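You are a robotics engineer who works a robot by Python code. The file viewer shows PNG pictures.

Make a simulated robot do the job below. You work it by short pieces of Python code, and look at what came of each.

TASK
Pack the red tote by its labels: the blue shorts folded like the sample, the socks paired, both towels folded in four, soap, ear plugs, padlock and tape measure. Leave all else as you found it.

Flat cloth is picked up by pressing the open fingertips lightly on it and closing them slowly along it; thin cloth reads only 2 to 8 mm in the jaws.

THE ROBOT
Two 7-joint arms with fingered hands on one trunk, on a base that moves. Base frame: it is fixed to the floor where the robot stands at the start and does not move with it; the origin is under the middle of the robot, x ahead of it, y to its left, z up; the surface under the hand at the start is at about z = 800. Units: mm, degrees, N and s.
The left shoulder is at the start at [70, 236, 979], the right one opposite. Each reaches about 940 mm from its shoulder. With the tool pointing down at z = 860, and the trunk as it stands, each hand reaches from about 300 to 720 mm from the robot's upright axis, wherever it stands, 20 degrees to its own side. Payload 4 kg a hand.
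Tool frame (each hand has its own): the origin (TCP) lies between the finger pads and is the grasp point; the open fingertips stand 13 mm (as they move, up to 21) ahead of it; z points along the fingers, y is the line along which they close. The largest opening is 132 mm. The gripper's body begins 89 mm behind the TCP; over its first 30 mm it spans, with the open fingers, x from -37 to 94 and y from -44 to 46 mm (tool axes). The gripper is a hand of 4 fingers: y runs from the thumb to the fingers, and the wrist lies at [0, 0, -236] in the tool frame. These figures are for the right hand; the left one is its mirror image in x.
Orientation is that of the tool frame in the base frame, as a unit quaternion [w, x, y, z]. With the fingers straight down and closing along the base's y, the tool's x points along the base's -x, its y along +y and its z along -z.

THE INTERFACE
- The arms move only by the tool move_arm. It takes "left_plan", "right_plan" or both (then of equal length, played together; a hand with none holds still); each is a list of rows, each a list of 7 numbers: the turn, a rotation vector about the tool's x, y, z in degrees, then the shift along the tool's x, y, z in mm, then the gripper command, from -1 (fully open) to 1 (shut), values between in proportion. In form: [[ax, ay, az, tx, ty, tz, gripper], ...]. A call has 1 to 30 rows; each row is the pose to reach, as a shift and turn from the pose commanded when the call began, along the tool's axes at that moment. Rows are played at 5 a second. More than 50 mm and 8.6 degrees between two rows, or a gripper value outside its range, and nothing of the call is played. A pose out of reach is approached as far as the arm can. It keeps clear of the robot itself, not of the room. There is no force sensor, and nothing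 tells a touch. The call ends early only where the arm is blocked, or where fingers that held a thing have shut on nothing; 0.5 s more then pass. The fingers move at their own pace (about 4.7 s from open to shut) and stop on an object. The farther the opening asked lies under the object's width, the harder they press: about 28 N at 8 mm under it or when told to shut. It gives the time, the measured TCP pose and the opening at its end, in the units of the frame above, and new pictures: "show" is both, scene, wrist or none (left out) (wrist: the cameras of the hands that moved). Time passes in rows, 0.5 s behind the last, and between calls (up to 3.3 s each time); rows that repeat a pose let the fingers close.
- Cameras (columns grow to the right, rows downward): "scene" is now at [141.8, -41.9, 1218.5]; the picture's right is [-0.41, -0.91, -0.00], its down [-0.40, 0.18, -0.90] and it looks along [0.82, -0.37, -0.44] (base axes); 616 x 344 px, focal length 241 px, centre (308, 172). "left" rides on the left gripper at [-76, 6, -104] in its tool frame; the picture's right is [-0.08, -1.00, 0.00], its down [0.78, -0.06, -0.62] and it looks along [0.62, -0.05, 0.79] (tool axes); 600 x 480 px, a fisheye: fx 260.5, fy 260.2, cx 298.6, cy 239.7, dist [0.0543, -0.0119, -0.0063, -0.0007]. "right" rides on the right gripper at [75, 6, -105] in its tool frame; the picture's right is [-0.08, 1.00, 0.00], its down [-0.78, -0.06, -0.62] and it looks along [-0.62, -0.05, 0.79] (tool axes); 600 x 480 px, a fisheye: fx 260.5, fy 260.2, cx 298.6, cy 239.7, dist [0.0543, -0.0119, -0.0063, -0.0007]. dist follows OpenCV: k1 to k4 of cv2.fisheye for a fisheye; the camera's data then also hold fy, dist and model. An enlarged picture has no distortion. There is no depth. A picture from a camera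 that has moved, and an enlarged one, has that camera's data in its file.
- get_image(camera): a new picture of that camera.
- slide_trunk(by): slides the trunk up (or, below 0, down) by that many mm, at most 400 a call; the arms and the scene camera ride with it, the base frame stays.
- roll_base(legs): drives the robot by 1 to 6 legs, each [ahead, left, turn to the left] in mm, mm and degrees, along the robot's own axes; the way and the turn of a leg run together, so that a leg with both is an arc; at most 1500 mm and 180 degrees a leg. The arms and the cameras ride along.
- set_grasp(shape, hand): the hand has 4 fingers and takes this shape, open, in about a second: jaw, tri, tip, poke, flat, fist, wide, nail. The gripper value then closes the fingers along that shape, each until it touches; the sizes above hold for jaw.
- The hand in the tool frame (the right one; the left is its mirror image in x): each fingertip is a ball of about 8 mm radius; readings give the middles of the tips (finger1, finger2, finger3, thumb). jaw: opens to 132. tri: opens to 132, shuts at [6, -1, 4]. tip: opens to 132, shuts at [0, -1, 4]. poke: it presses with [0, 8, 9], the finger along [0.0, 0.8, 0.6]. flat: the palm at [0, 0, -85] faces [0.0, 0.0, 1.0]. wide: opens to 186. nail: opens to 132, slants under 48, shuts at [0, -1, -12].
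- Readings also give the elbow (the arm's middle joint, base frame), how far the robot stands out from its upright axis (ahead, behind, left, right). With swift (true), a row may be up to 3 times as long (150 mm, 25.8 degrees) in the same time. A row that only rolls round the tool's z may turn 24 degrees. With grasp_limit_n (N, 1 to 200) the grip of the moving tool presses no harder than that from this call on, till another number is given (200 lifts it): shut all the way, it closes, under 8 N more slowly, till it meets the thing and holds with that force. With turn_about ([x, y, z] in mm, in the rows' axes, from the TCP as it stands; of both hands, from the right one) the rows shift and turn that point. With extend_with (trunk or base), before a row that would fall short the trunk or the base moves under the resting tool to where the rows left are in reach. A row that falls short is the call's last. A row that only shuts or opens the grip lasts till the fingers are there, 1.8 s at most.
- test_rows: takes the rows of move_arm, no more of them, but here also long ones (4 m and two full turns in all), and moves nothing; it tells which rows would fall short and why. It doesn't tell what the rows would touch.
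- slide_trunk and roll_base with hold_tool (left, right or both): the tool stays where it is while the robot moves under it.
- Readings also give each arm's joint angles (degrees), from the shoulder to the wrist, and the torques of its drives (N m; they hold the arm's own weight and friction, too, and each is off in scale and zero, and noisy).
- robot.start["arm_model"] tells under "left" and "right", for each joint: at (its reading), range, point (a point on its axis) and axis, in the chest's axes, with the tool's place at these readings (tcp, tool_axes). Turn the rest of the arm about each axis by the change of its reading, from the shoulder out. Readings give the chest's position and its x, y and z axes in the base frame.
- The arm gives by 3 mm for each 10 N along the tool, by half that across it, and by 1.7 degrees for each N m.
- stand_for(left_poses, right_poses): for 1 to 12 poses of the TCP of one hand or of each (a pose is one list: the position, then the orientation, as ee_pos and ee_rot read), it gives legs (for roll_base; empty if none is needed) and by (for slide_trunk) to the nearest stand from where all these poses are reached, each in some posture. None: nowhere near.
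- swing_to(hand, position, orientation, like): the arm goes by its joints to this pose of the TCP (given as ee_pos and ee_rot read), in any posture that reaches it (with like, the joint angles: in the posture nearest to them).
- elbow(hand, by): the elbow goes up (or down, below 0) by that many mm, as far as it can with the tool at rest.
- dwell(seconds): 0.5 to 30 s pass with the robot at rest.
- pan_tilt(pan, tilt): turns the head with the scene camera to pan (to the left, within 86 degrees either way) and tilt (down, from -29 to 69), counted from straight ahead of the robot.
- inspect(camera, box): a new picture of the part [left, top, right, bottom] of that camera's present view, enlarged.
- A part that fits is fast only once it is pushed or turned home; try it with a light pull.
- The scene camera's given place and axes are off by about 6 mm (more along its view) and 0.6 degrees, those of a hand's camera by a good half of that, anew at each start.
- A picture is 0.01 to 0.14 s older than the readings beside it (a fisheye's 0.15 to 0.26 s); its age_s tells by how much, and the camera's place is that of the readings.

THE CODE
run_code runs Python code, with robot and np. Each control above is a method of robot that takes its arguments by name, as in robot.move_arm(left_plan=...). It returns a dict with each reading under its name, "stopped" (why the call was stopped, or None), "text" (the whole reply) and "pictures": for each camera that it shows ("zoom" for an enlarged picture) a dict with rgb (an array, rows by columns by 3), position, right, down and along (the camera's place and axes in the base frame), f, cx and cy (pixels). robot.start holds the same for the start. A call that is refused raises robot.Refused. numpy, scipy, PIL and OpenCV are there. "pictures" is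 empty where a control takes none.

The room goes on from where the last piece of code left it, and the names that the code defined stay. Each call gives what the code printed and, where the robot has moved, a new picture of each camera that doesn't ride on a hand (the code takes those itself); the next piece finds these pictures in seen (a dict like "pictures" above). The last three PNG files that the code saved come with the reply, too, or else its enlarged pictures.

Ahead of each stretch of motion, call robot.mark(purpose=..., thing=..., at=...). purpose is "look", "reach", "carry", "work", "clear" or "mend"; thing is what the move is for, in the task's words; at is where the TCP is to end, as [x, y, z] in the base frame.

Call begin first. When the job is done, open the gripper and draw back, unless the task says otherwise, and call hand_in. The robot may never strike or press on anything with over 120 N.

Request:
begin()

```text
The code runs in /workdir/runs/start0.
t: 0.0
left_ee_pos: [484.7, -31.2, 1015.8]
left_ee_rot: [0.003, 0.001, 1.0, 0.0]
left_opening: 132.0
left_shape: jaw
left_fingertips: [[-23.0, 74.2, 5.1], [0.1, 74.1, 4.9], [22.7, 73.5, 4.5], [0.0, -76.1, 4.2]]
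left_joint angles: [153.2, -6.1, -124.9, 75.1, -72.4, 70.4, -108.4]
left_joint torques: [13.86, 7.25, 3.07, -7.26, -0.02, -0.23, 0.07]
left_elbow: [240.1, 173.1, 1277.0]
right_ee_pos: [438.9, -413.8, 986.7]
right_ee_rot: [0.002, -0.003, 1.0, 0.003]
right_opening: 132.0
right_shape: jaw
right_fingertips: [[22.3, 73.8, 5.7], [0.0, 74.9, 4.6], [-22.2, 74.1, 5.5], [0.3, -74.8, 3.7]]
right_joint angles: [-6.3, 146.7, 14.7, 98.4, -80.1, 55.8, 24.8]
right_joint torques: [13.3, 8.81, 7.51, -5.33, -0.06, 0.0, -0.1]
right_elbow: [133.1, -420.1, 1268.0]
trunk travel left (down, up): [-458.0, 482.0]
robot x, y, heading: [2.5, -2.0, 0.1]
stands out: [580.0, 290.0, 300.0, 500.0]
chest position: [2.6, -1.4, 978.7]
chest axes: [[1.0, 0.0, -0.0027], [0.0, 1.0, 0.0016], [0.0027, -0.0016, 1.0]]
head pan, tilt: [-24.4, 26.0]
at 0 s; pictures: scene
```

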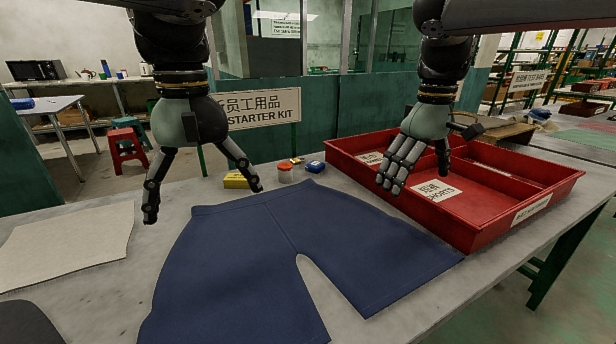

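```python
print(robot.start.keys())
print(robot.start['text'])
print(robot.start['arm_model'])
for k,v in robot.start['pictures'].items():
    print(k,{kk:(vv if kk!='rgb' else vv.shape) for kk,vv in v.items()})
import os
print(os.getcwd(), os.listdir('.'))
print([m for m in dir(robot) if not m.startswith('_')])
```

```text
dict_keys(['stopped', 'text', 't', 'left_ee_pos', 'left_ee_rot', 'left_opening', 'left_shape', 'left_fingertips', 'left_joint angles', 'left_joint torques', 'left_elbow', 'right_ee_pos', 'right_ee_rot', 'right_opening', 'right_shape', 'right_fingertips', 'right_joint angles', 'right_joint torques', 'right_elbow', 'trunk travel left (down, up)', 'robot x, y, heading', 'stands out', 'chest position', 'chest axes', 'head pan, tilt', 'pictures', 'arm_model'])
t: 0.0
left_ee_pos: [484.7, -31.2, 1015.8]
left_ee_rot: [0.003, 0.001, 1.0, 0.0]
left_opening: 132.0
left_shape: jaw
left_fingertips: [[-23.0, 74.2, 5.1], [0.1, 74.1, 4.9], [22.7, 73.5, 4.5], [0.0, -76.1, 4.2]]
left_joint angles: [153.2, -6.1, -124.9, 75.1, -72.4, 70.4, -108.4]
left_joint torques: [13.86, 7.25, 3.07, -7.26, -0.02, -0.23, 0.07]
left_elbow: [240.1, 173.1, 1277.0]
right_ee_pos: [438.9, -413.8, 986.7]
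right_ee_rot: [0.002, -0.003, 1.0, 0.003]
right_opening: 132.0
right_shape: jaw
right_fingertips: [[22.3, 73.8, 5.7], [0.0, 74.9, 4.6], [-22.2, 74.1, 5.5], [0.3, -74.8, 3.7]]
right_joint angles: [-6.3, 146.7, 14.7, 98.4, -80.1, 55.8, 24.8]
right_joint torques: [13.3, 8.81, 7.51, -5.33, -0.06, 0.0, -0.1]
right_elbow: [133.1, -420.1, 1268.0]
trunk travel left (down, up): [-458.0, 482.0]
robot x, y, heading: [2.5, -2.0, 0.1]
stands out: [580.0, 290.0, 300.0, 500.0]
chest position: [2.6, -1.4, 978.7]
chest axes: [[1.0, 0.0, -0.0027], [0.0, 1.0, 0.0016], [0.0027, -0.0016, 1.0]]
head pan, tilt: [-24.4, 26.0]
{'left': {'at': [153.25, -6.14, -124.85, 75.08, -72.45, 70.41, -108.4], 'range': [[-66.0, 170.0], [-23.0, 147.0], [-147.0, 147.0], [2.0, 144.0], [-84.0, 84.0], [-115.0, 115.0], [-172.0, 172.0]], 'point': [[67.3, 163.8, 0.2], [67.3, 237.0, 0.1], [113.7, 226.0, 92.8], [236.8, 174.8, 298.5], [406.3, -50.5, 302.2], [476.7, -27.3, 276.5], [477.3, -27.5, 221.5]], 'axis': [[0.0, -1.0, 0.0016], [-0.8942, 0.0007, 0.4477], [-0.4451, 0.1055, -0.8892], [0.7611, 0.5677, -0.3137], [-0.3087, -0.1082, -0.945], [-0.3143, 0.9493, -0.006], [-0.0102, 0.003, 0.9999]], 'slides': [False, False, False, False, False, False, False], 'tcp': [479.1, -28.0, 40.2], 'tool_axes': [[-0.9999, 0.0013, -0.0102], [0.0013, 1.0, -0.003], [0.0102, -0.003, -0.9999]]}, 'right': {'at': [-6.32, 146.66, 14.7, 98.38, -80.1, 55.77, 24.78], 'range': [[-66.0, 170.0], [-23.0, 147.0], [-147.0, 147.0], [2.0, 144.0], [-84.0, 84.0], [-115.0, 115.0], [-172.0, 172.0]], 'point': [[67.3, -160.7, 0.7], [67.3, -234.0, 0.8], [76.7, -291.1, 87.5], [129.2, -417.8, 290.7], [403.5, -352.6, 292.3], [431.4, -411.3, 248.2], [431.9, -411.1, 193.2]], 'axis': [[0.0, -1.0, 0.0016], [-0.9942, 0.0002, 0.1074], [0.0898, -0.5482, 0.8315], [-0.1952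, 0.809, 0.5545], [0.2312, -0.5115, 0.8276], [0.9054, 0.4245, 0.0094], [0.0092, 0.0026, -1.0]], 'slides': [False, False, False, False, False, False, False], 'tcp': [433.6, -410.7, 11.9], 'tool_axes': [[-0.9999, -0.0059, -0.0092], [-0.0059, 1.0, 0.0025], [0.0092, 0.0026, -1.0]]}}
scene {'position': array([ 141.8,  -41.9, 1218.5]), 'right': array([-4.126e-01, -9.109e-01, -3.000e-04]), 'down': array([-0.4023,  0.1825, -0.8971]), 'along': array([ 0.8173, -0.37  , -0.4418]), 'f': 241.4, 'cx': 308.0, 'cy': 172.0, 'age_s': 0.042, 'rgb': (344, 616, 3)}
right {'position': array([ 364.6, -409.7, 1091.9]), 'right': array([0.0726, 0.9973, 0.0055]), 'down': array([ 0.7822, -0.0604,  0.6201]), 'along': array([ 0.6187, -0.0407, -0.7846]), 'f': 260.5, 'cx': 298.6, 'cy': 239.7, 'fy': 260.2, 'dist': array([ 0.0543, -0.0119, -0.0063, -0.0007]), 'model': 'fisheye', 'age_s': 0.162, 'rgb': (480, 600, 3)}
left {'position': array([ 560.4,  -24.6, 1119.5]), 'right': array([ 0.0752, -0.9972,  0.001 ]), 'down': array([-0.7885, -0.0588,  0.6122]), 'along': array([-0.6104, -0.0469, -0.7907]), 'f': 260.5, 'cx': 298.6, 'cy': 239.7, 'fy': 260.2, 'dist': array([ 0.0543, -0.0119, -0.0063, -0.0007]), 'model': 'fisheye', 'age_s': 0.165, 'rgb': (480, 600, 3)}
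/workdir/runs/start0 ['now.json', '.link', '.new', '.mark', '.shown', 'printed.txt', 'pics']
['Refused', 'start']
at 0 s; pictures: none, as the robot has not moved
```

```python
from PIL import Image
import cv2, json
P={}
def save(p,name,scale=1):
    im=Image.fromarray(np.asarray(p['rgb']).astype(np.uint8))
    if scale!=1: im=im.resize((int(im.width*scale),int(im.height*scale)),Image.LANCZOS)
    im.save(name+'.png')
    P[name]=p
save(robot.start['pictures']['scene'],'s0',2)
save(robot.start['pictures']['left'],'l0',2)
save(robot.start['pictures']['right'],'r0',2)
```

```text
at 0 s; pictures: s0.png, l0.png, r0.png
```

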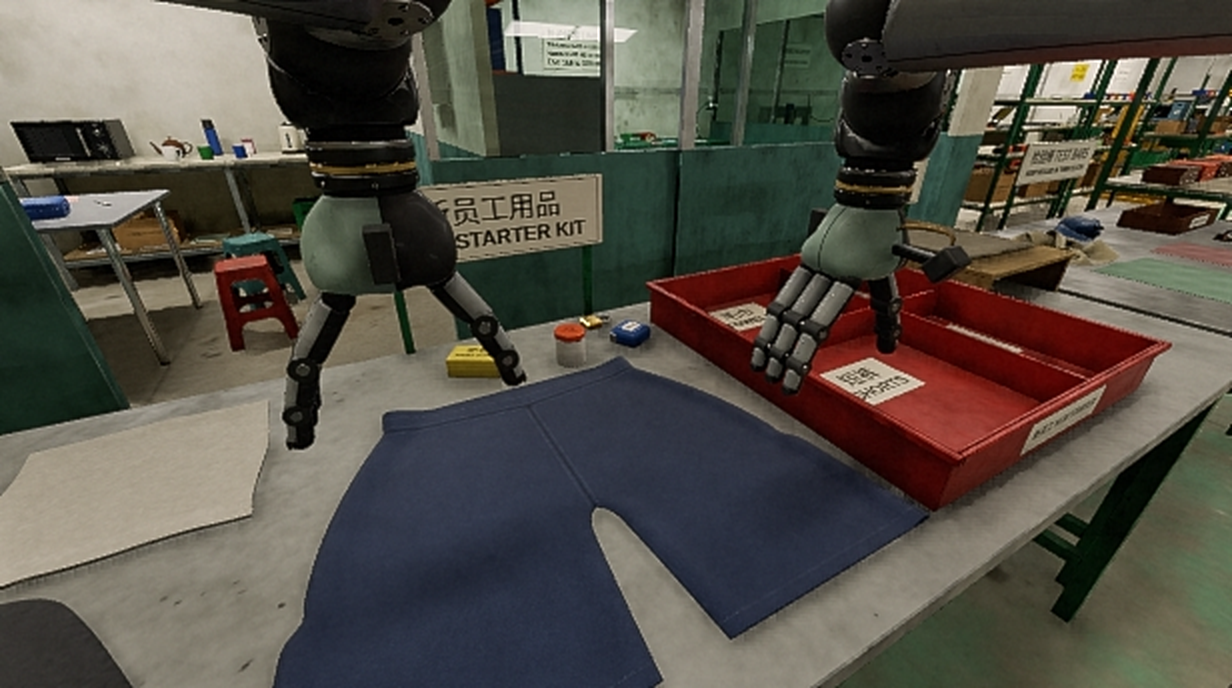

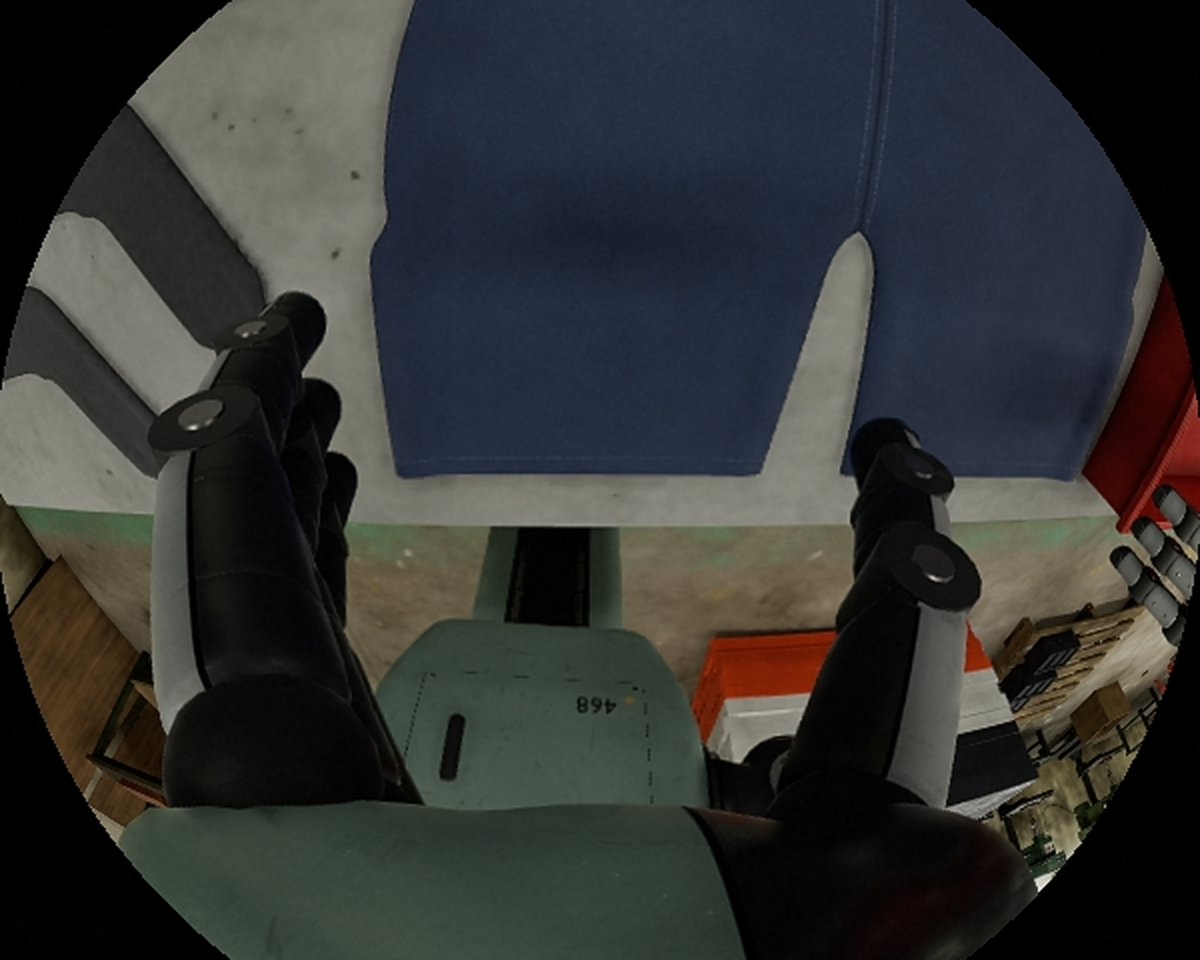

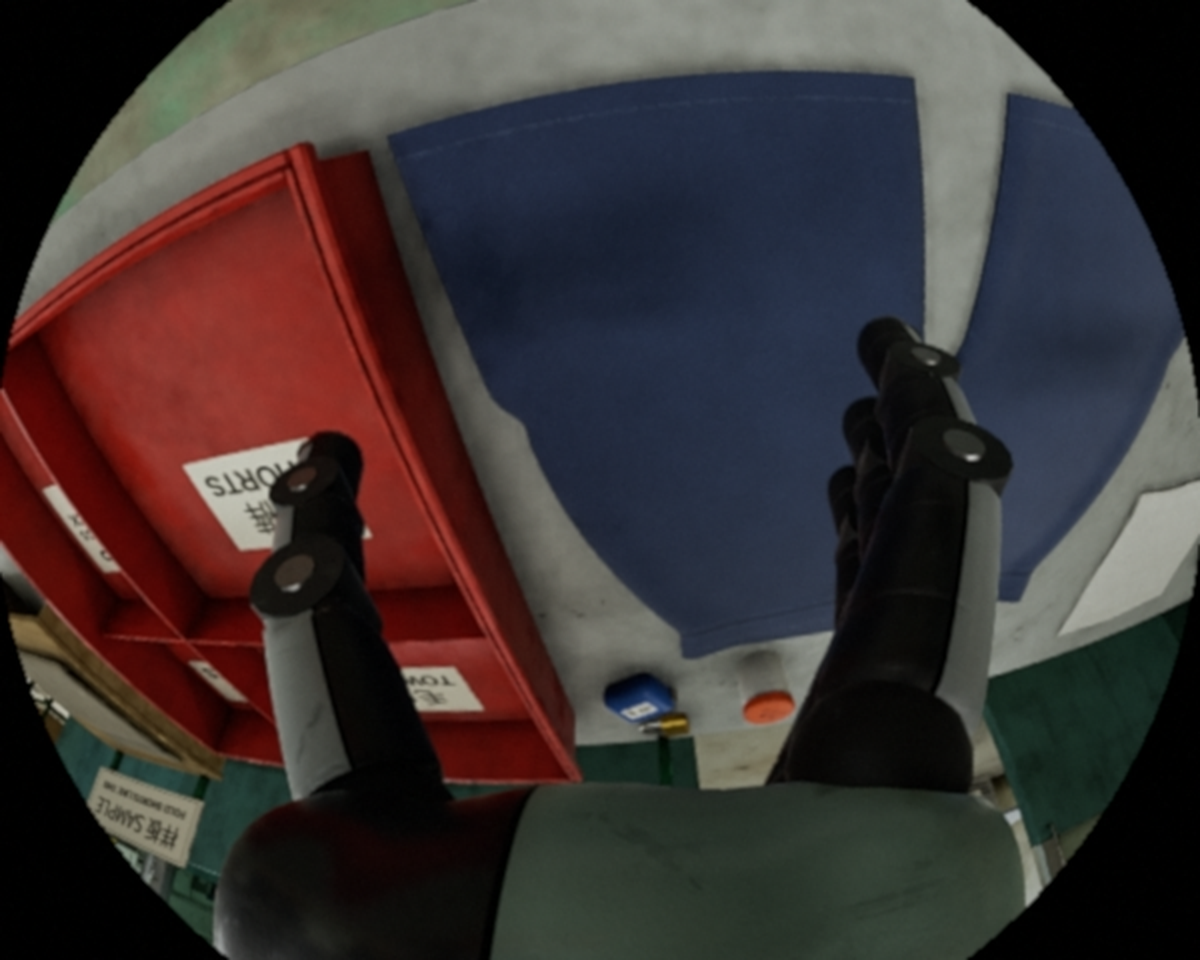

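```python
robot.mark(purpose="look",thing="the sample and the red tote",at=[438.9,-413.8,986.7])
r=robot.pan_tilt(pan=-55,tilt=30)
save(r['pictures']['scene'],'s1',2)
print(r['text'])
z=robot.inspect(camera='scene',box=[200,60,420,190])
print(z['pictures'].keys(), z['pictures']['zoom']['rgb'].shape)
save(z['pictures']['zoom'],'z1')
```

```text
t: 1.4
left_ee_pos: [484.7, -31.2, 1015.4]
left_ee_rot: [0.002, 0.001, 1.0, 0.001]
left_opening: 132.0
left_shape: jaw
left_fingertips: [[-23.0, 74.2, 5.1], [0.1, 74.1, 4.9], [22.7, 73.5, 4.5], [0.0, -76.1, 4.2]]
left_joint angles: [153.2, -6.2, -125.0, 75.0, -72.4, 70.5, -108.5]
left_joint torques: [13.65, 7.52, 2.59, -7.16, -0.05, -0.22, 0.07]
left_elbow: [239.9, 172.1, 1276.9]
right_ee_pos: [438.8, -413.6, 986.4]
right_ee_rot: [0.002, -0.003, 1.0, 0.003]
right_opening: 132.0
right_shape: jaw
right_fingertips: [[22.3, 73.8, 5.7], [0.0, 74.9, 4.6], [-22.2, 74.1, 5.5], [0.3, -74.8, 3.7]]
right_joint angles: [-6.4, 146.6, 14.7, 98.4, -80.1, 55.8, 24.8]
right_joint torques: [12.67, 9.01, 6.76, -5.55, -0.06, -0.09, -0.08]
right_elbow: [133.1, -420.1, 1268.0]
trunk travel left (down, up): [-458.0, 482.0]
robot x, y, heading: [2.5, -2.0, 0.1]
stands out: [580.0, 290.0, 300.0, 500.0]
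chest position: [2.6, -1.5, 978.7]
chest axes: [[1.0, 0.0, -0.0027], [0.0, 1.0, 0.0016], [0.0027, -0.0016, 1.0]]
head pan, tilt: [-54.9, 30.0]
dict_keys(['zoom']) (344, 616, 3)
at 1 s; pictures: scene, s1.png, z1.png
```

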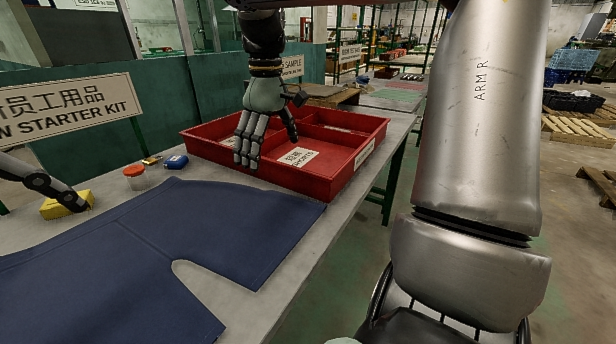

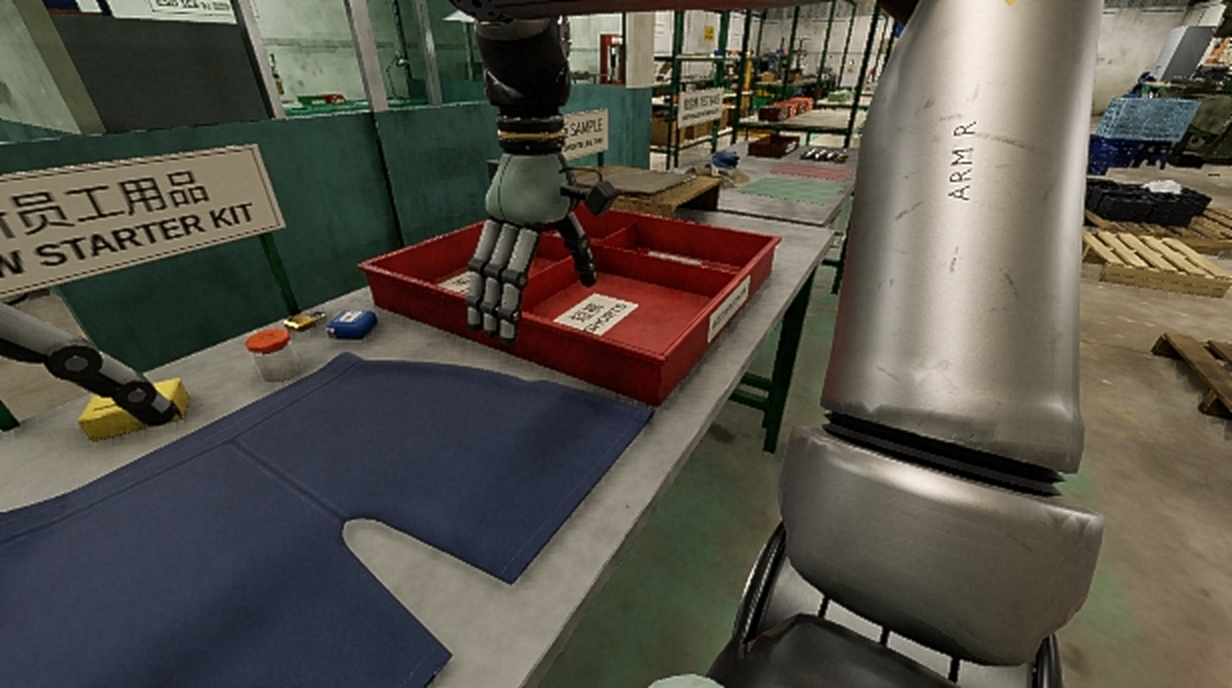

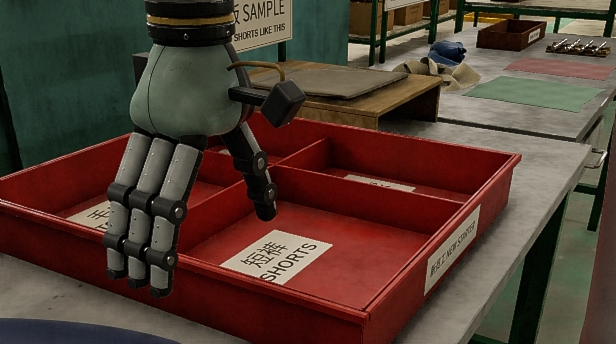

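```python
z=robot.inspect(camera='scene',box=[270,60,370,116])
save(z['pictures']['zoom'],'z2',2)
robot.mark(purpose="look",thing="the socks and the towels",at=[484.7,-31.2,1015.8])
r=robot.pan_tilt(pan=40,tilt=35)
save(r['pictures']['scene'],'s2',2)
```

```text
at 3 s; pictures: scene, z2.png, s2.png
```

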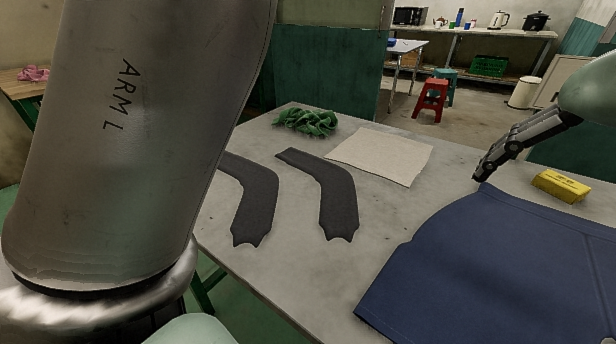

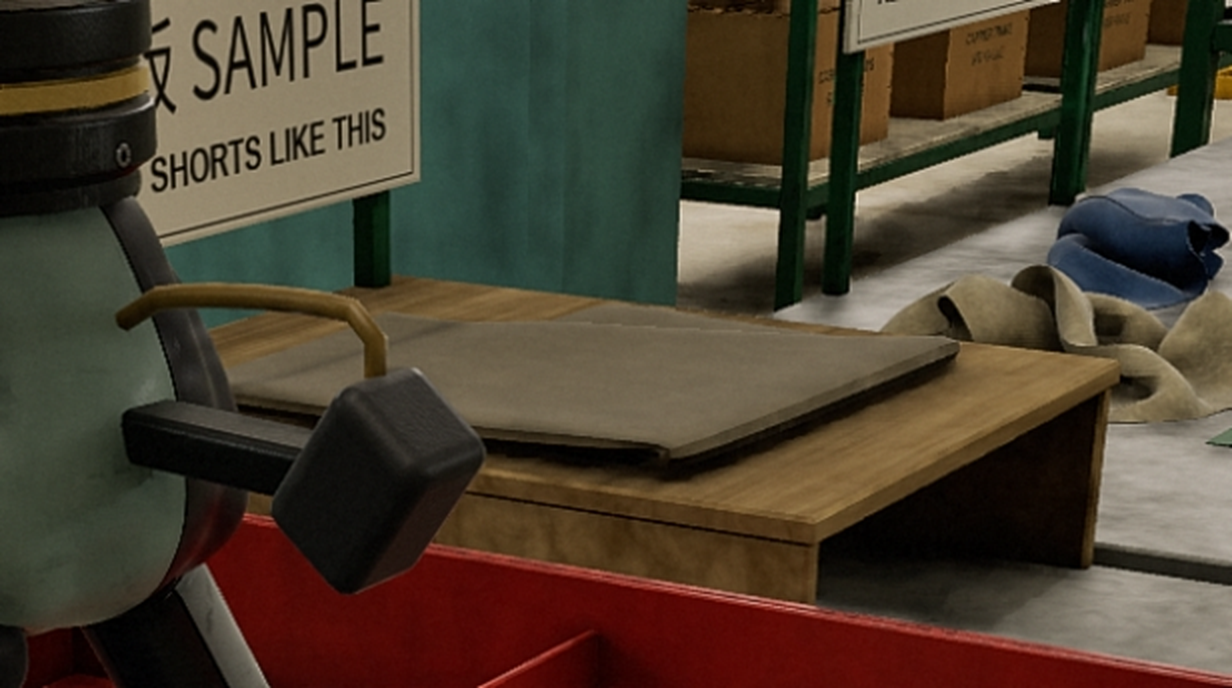

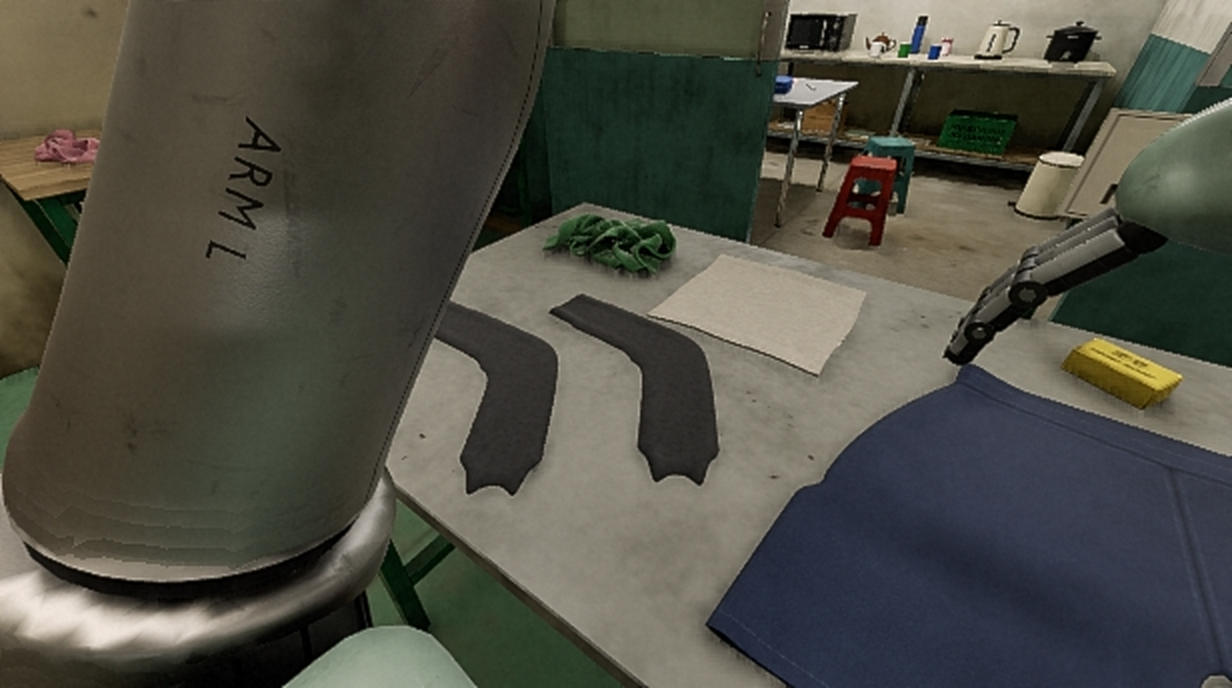

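```python
z=robot.inspect(camera='scene',box=[250,85,360,147]); save(z['pictures']['zoom'],'z3',2)
z=robot.inspect(camera='scene',box=[300,110,450,194]); save(z['pictures']['zoom'],'z4',2)
z=robot.inspect(camera='scene',box=[190,135,400,255]); save(z['pictures']['zoom'],'z5',2)
```

```text
at 3 s; pictures: z3.png, z4.png, z5.png
```

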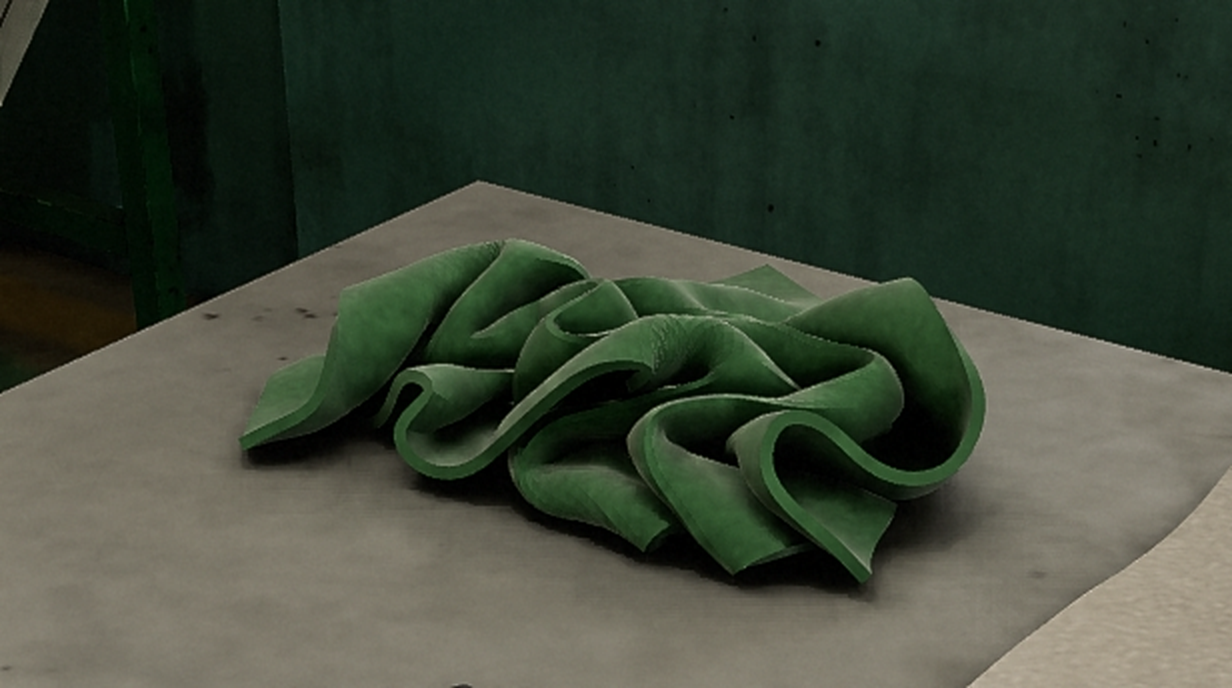

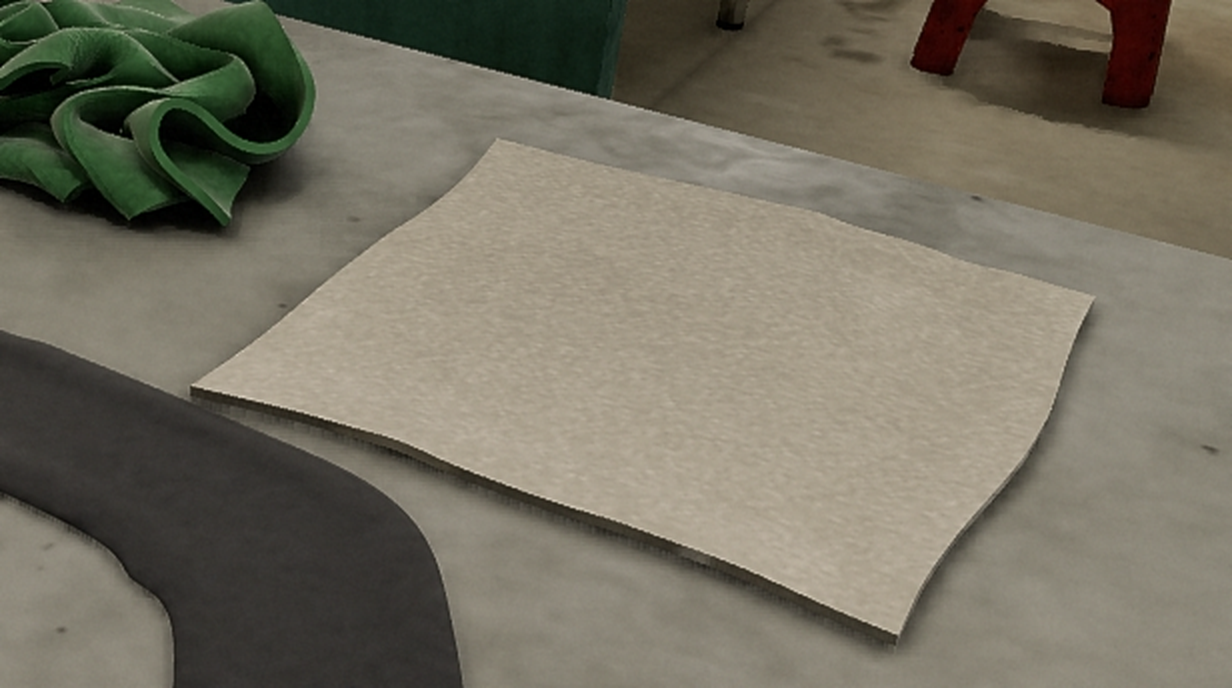

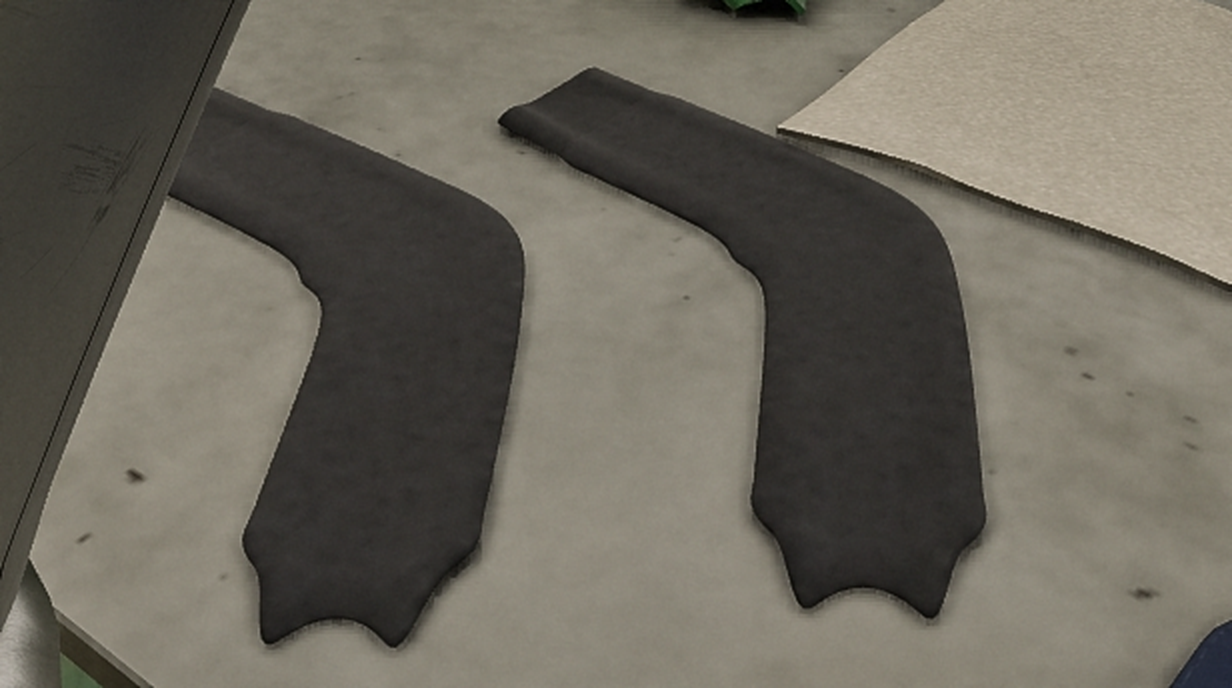

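```python
from scipy.spatial.transform import Rotation as Rot
np.set_printoptions(precision=1,suppress=True,linewidth=150)
def ray(p,u,v):
    if p.get('model')=='fisheye':
        K=np.array([[p['f'],0,p['cx']],[0,p['fy'],p['cy']],[0,0,1.]])
        x=(u-p['cx'])/p['f']; y=(v-p['cy'])/p['fy']; td=np.hypot(x,y); k=p['dist']; t=td
        for _ in range(20):
            t=t-(t*(1+k[0]*t**2+k[1]*t**4+k[2]*t**6+k[3]*t**8)-td)/(1+3*k[0]*t**2+5*k[1]*t**4+7*k[2]*t**6+9*k[3]*t**8)
        s=np.sin(t)/max(td,1e-9)
        d=p['right']*x*s+p['down']*y*s+p['along']*np.cos(t)
    else:
        d=p['right']*(u-p['cx'])/p['f']+p['down']*(v-p['cy'])/p['f']+p['along']
    return np.array(p['position'],float),d/np.linalg.norm(d)
def bp(p,u,v,z=800,s=1):
    if isinstance(p,str): p=P[p]
    if s!=1: u=(u+.5)/s-.5; v=(v+.5)/s-.5
    o,d=ray(p,u,v); return o+d*(z-o[2])/d[2]
def proj(p,X):
    if isinstance(p,str): p=P[p]
    X=np.asarray(X,float)-p['position']
    x=X@p['right']; y=X@p['down']; z=X@p['along']
    if p.get('model')=='fisheye':
        r=np.hypot(x,y); t=np.arctan2(r,z); k=p['dist']
        td=t*(1+k[0]*t**2+k[1]*t**4+k[2]*t**6+k[3]*t**8)
        u=p['cx']+p['f']*td*x/np.maximum(r,1e-9); v=p['cy']+p['fy']*td*y/np.maximum(r,1e-9)
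        bad=t>1.45
    else:
        u=p['cx']+p['f']*x/z; v=p['cy']+p['f']*y/z; bad=z<=1
    u=np.where(bad,-1e4,u); v=np.where(bad,-1e4,v)
    return u,v
def tri(obs):
    A=np.zeros((3,3)); b=np.zeros(3); rs=[]
    for p,u,v,s in obs:
        if isinstance(p,str): p=P[p]
        o,d=ray(p,(u+.5)/s-.5,(v+.5)/s-.5); M=np.eye(3)-np.outer(d,d); A+=M; b+=M@o; rs.append((o,M))
    X=np.linalg.solve(A,b)
    return X,[round(float(np.linalg.norm(M@(X-o))),1) for o,M in rs]
def ortho(p,x0,x1,y0,y1,z=800,res=1.0,grid=50,name=None,pts=None,gain=1.0):
    # top view: up = +x, left = +y
    if isinstance(p,str): p=P[p]
    xs=np.arange(x1,x0,-res); ys=np.arange(y1,y0,-res)
    X,Y=np.meshgrid(xs,ys,indexing='ij')
    u,v=proj(p,np.stack([X,Y,np.full_like(X,z)],-1))
    im=cv2.remap(np.asarray(p['rgb']).astype(np.uint8),u.astype(np.float32),v.astype(np.float32),cv2.INTER_CUBIC)
    im=np.clip(im.astype(float)*gain,0,255).astype(np.uint8).copy()
    if grid:
        ov=im.copy()
        for x in np.arange(np.ceil(x0/grid)*grid,x1,grid):
            r=int(round((x1-x)/res)); cv2.line(ov,(0,r),(im.shape[1],r),(255,255,0),1)
        for y in np.arange(np.ceil(y0/grid)*grid,y1,grid):
            c=int(round((y1-y)/res)); cv2.line(ov,(c,0),(c,im.shape[0]),(255,255,0),1)
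        im=cv2.addWeighted(ov,0.25,im,0.75,0)
        for x in np.arange(np.ceil(x0/grid)*grid,x1,grid):
            r=int(round((x1-x)/res)); cv2.putText(im,str(int(x)),(2,r-2),0,0.4,(255,255,0),1)
        for y in np.arange(np.ceil(y0/grid)*grid,y1,grid):
            c=int(round((y1-y)/res)); cv2.putText(im,str(int(y)),(c+2,12),0,0.4,(255,255,0),1)
    if pts is not None:
        for q in pts:
            cv2.circle(im,(int(round((y1-q[1])/res)),int(round((x1-q[0])/res))),4,(255,0,255),1)
    if name: Image.fromarray(im).save(name+'.png')
    return im
ortho('s0',200,1000,-1100,400,name='o0',res=1.2)
ortho('s2',200,1000,-300,1100,name='o2',res=1.2)
# table height by triangulation: crotch point and hem corners
print(tri([('s0',597,507,2),('l0',860,231,2)]))
print(tri([('s0',730,638,2),('l0',841,474,2),('r0',914,77,2)]))
print(tri([('s0',930,517,2),('r0',389,136,2)]))
print(tri([('s0',620,357,2),('r0',683,658,2)]))
print(tri([('s2',707,625,2),('l0',398,477,2)]))
```

```text
(array([ 525.5, -190.2,  809.2]), [1.2, 1.2])
(array([ 335.8, -237.9,  808.2]), [3.4, 3.9, 6.3])
(array([ 354.9, -511.5,  818.6]), [0.5, 0.5])
(array([ 816.7, -356.1,  820.4]), [6.7, 6.7])
(array([308.6, 118.6, 804.8]), [3.5, 3.5])
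at 3 s; pictures: o0.png, o2.png
```

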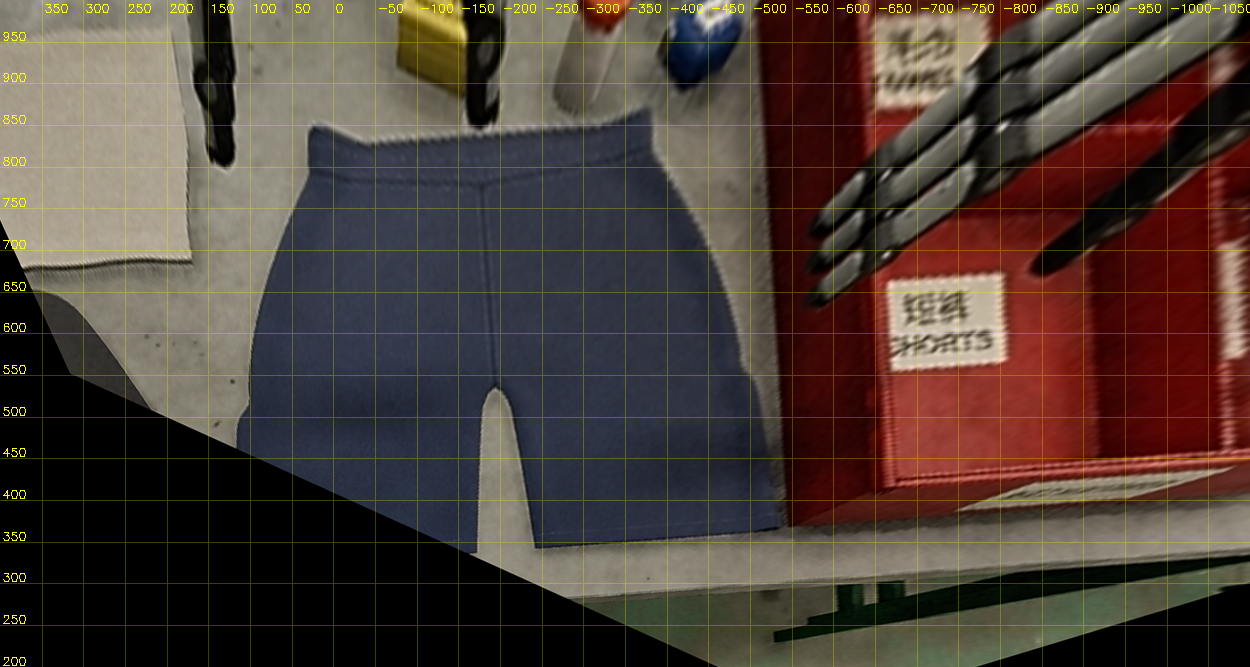

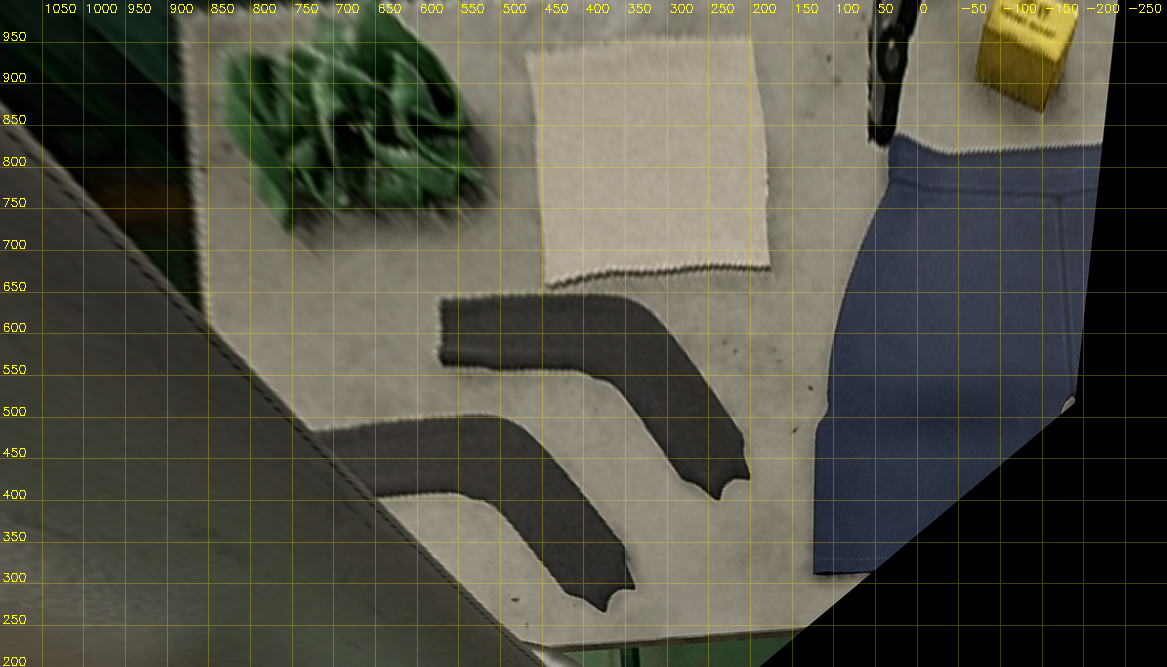

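```python
robot.mark(purpose="look",thing="the red tote's labels, the sample and the towels",at=[438.9,-413.8,1336.7])
r=robot.slide_trunk(by=350)
print(r['stopped'],r['chest position'])
r=robot.pan_tilt(pan=25,tilt=45); save(r['pictures']['scene'],'s3',2)
z=robot.inspect(camera='scene',box=[170,90,370,202]); save(z['pictures']['zoom'],'z6',2)
```

```text
None [3.9, -2.0, 1328.9]
at 9 s; pictures: scene, s3.png, z6.png
```

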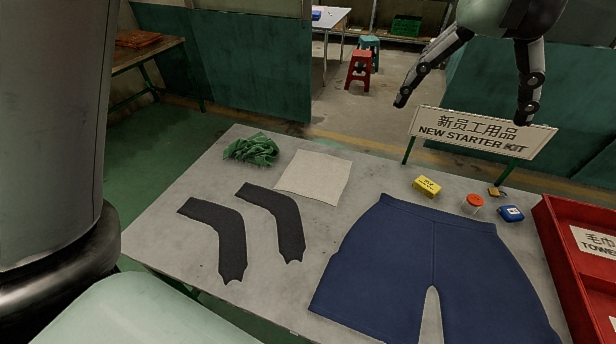

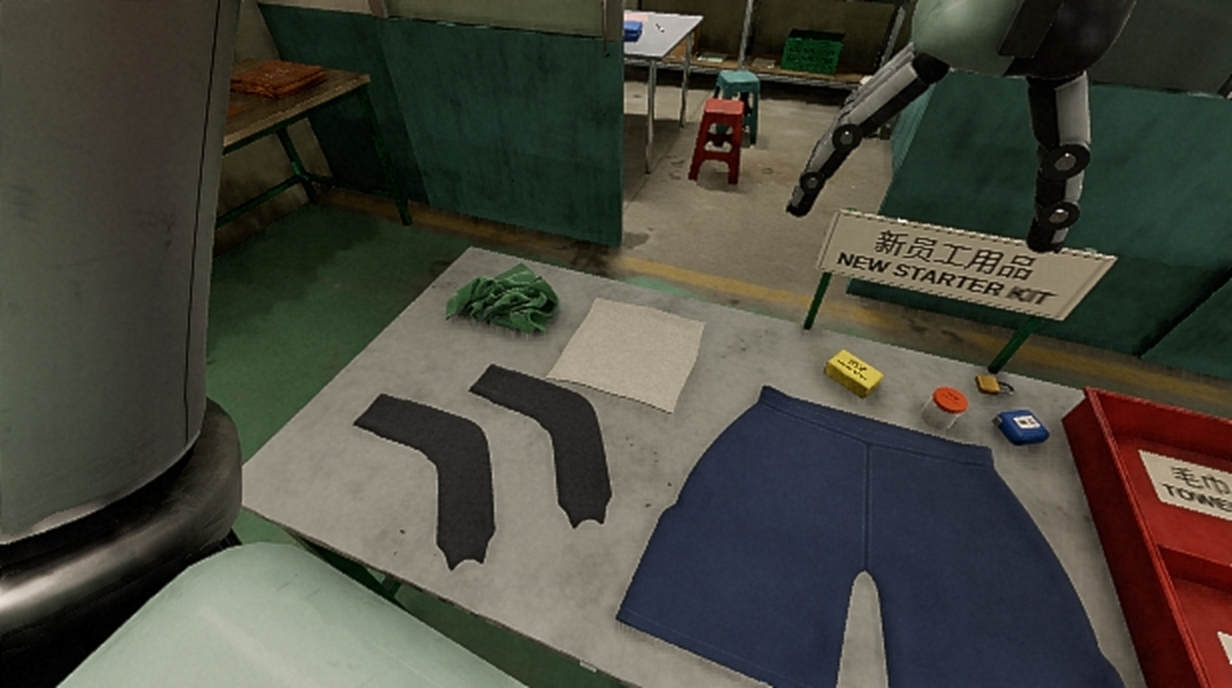

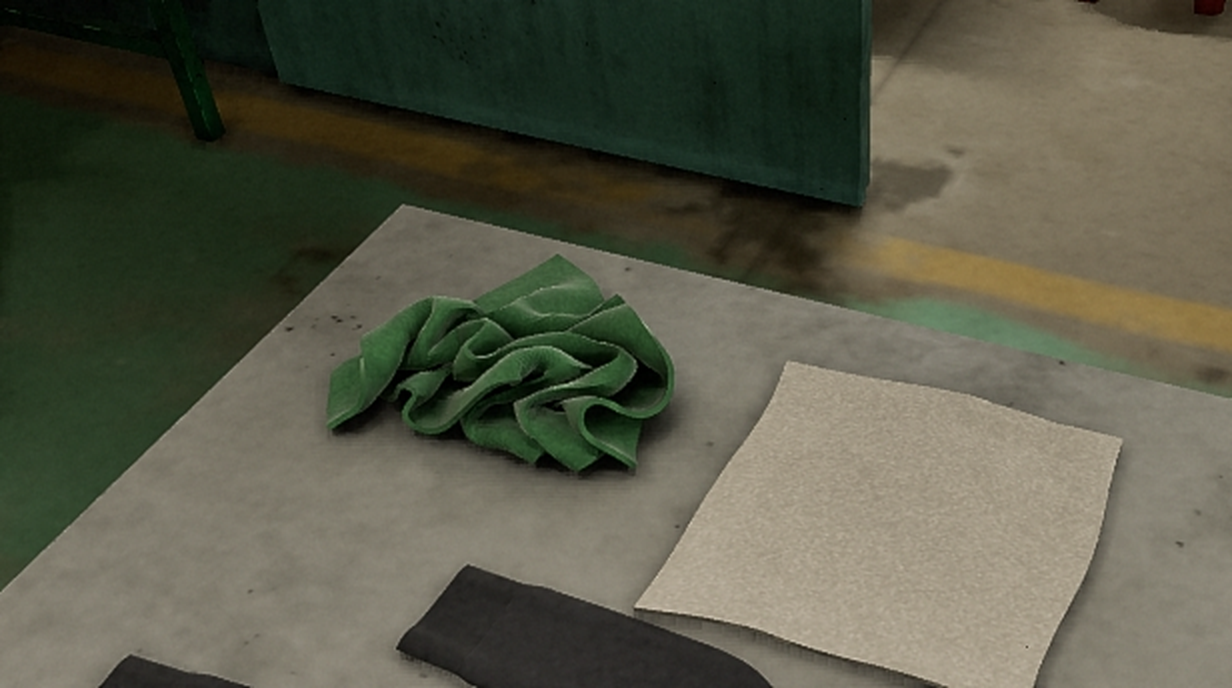

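```python
z=robot.inspect(camera='scene',box=[400,160,540,238]); save(z['pictures']['zoom'],'z7',2)
z=robot.inspect(camera='scene',box=[200,115,303,173]); save(z['pictures']['zoom'],'z7g',2)
r=robot.pan_tilt(pan=-42,tilt=45); save(r['pictures']['scene'],'s4',2)
```

```text
at 11 s; pictures: scene, z7.png, z7g.png, s4.png
```

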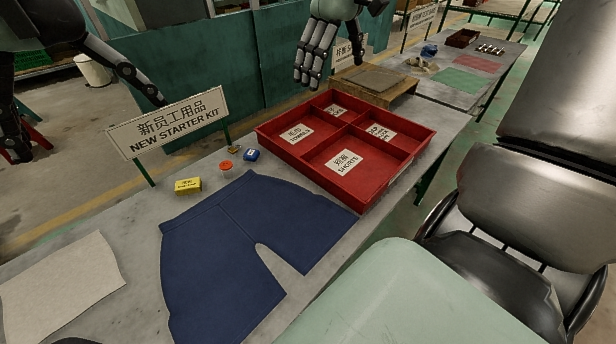

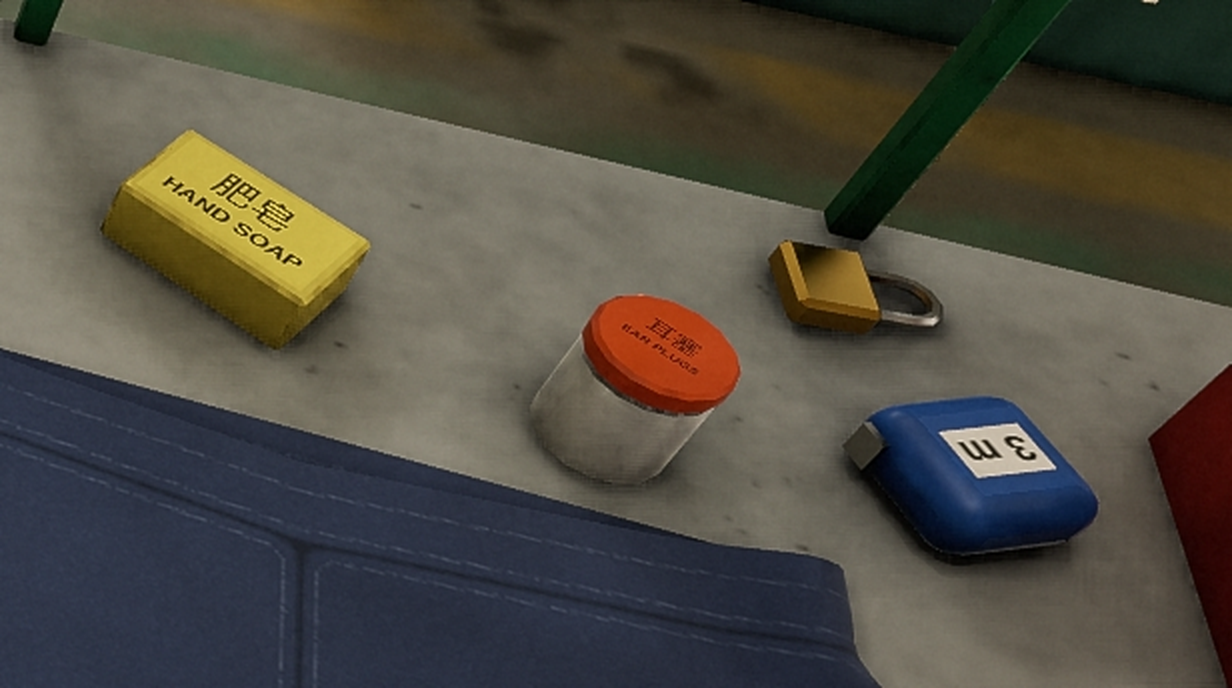

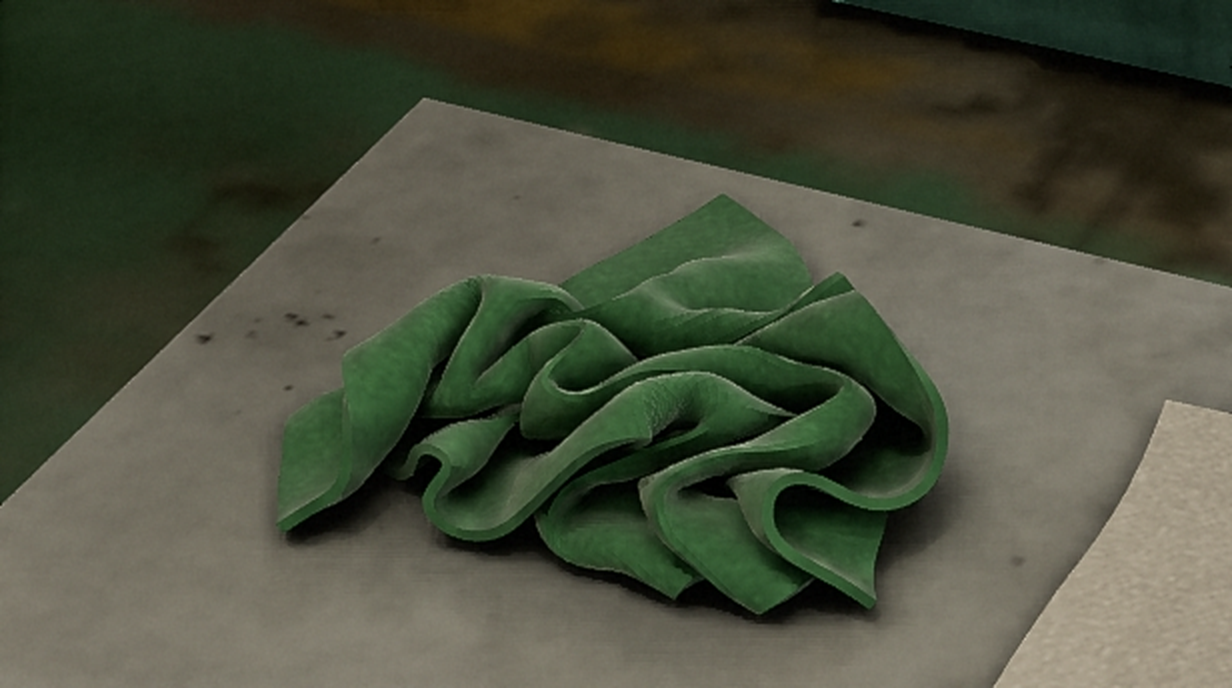

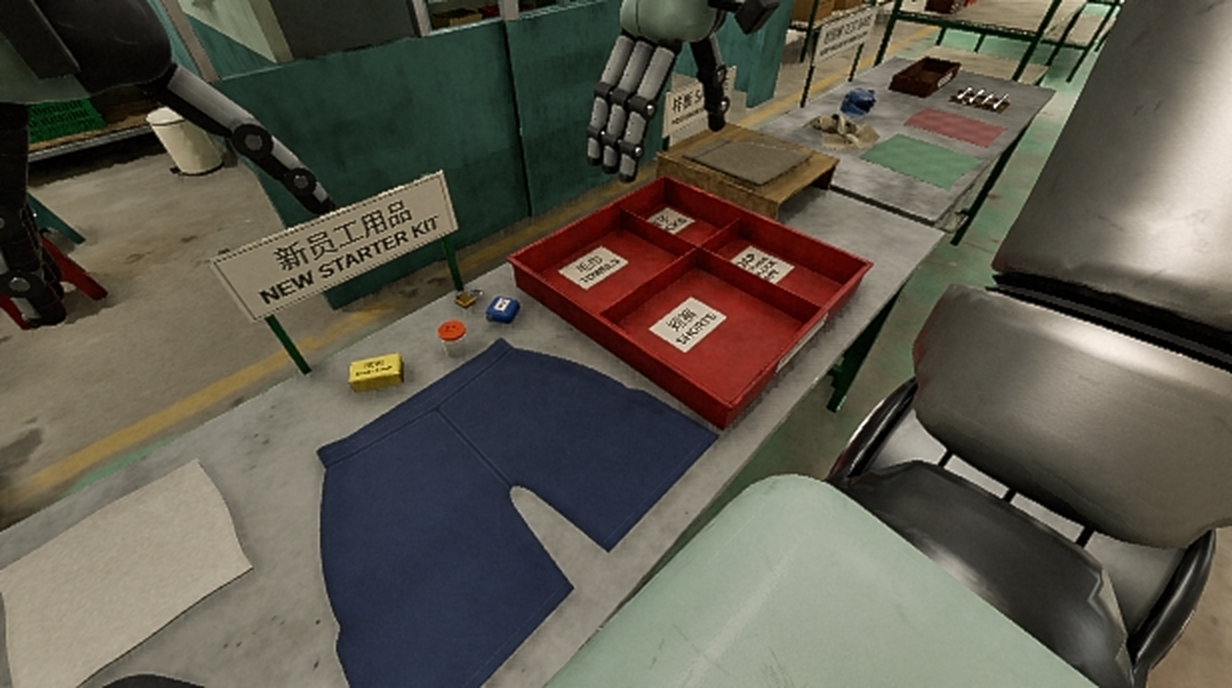

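```python
z=robot.inspect(camera='scene',box=[245,80,445,220]); save(z['pictures']['zoom'],'z8',2)
z=robot.inspect(camera='scene',box=[320,50,424,108]); save(z['pictures']['zoom'],'z9',2)
z=robot.inspect(camera='scene',box=[305,92,409,150]); save(z['pictures']['zoom'],'z10',2)
```

```text
at 11 s; pictures: z8.png, z9.png, z10.png
```

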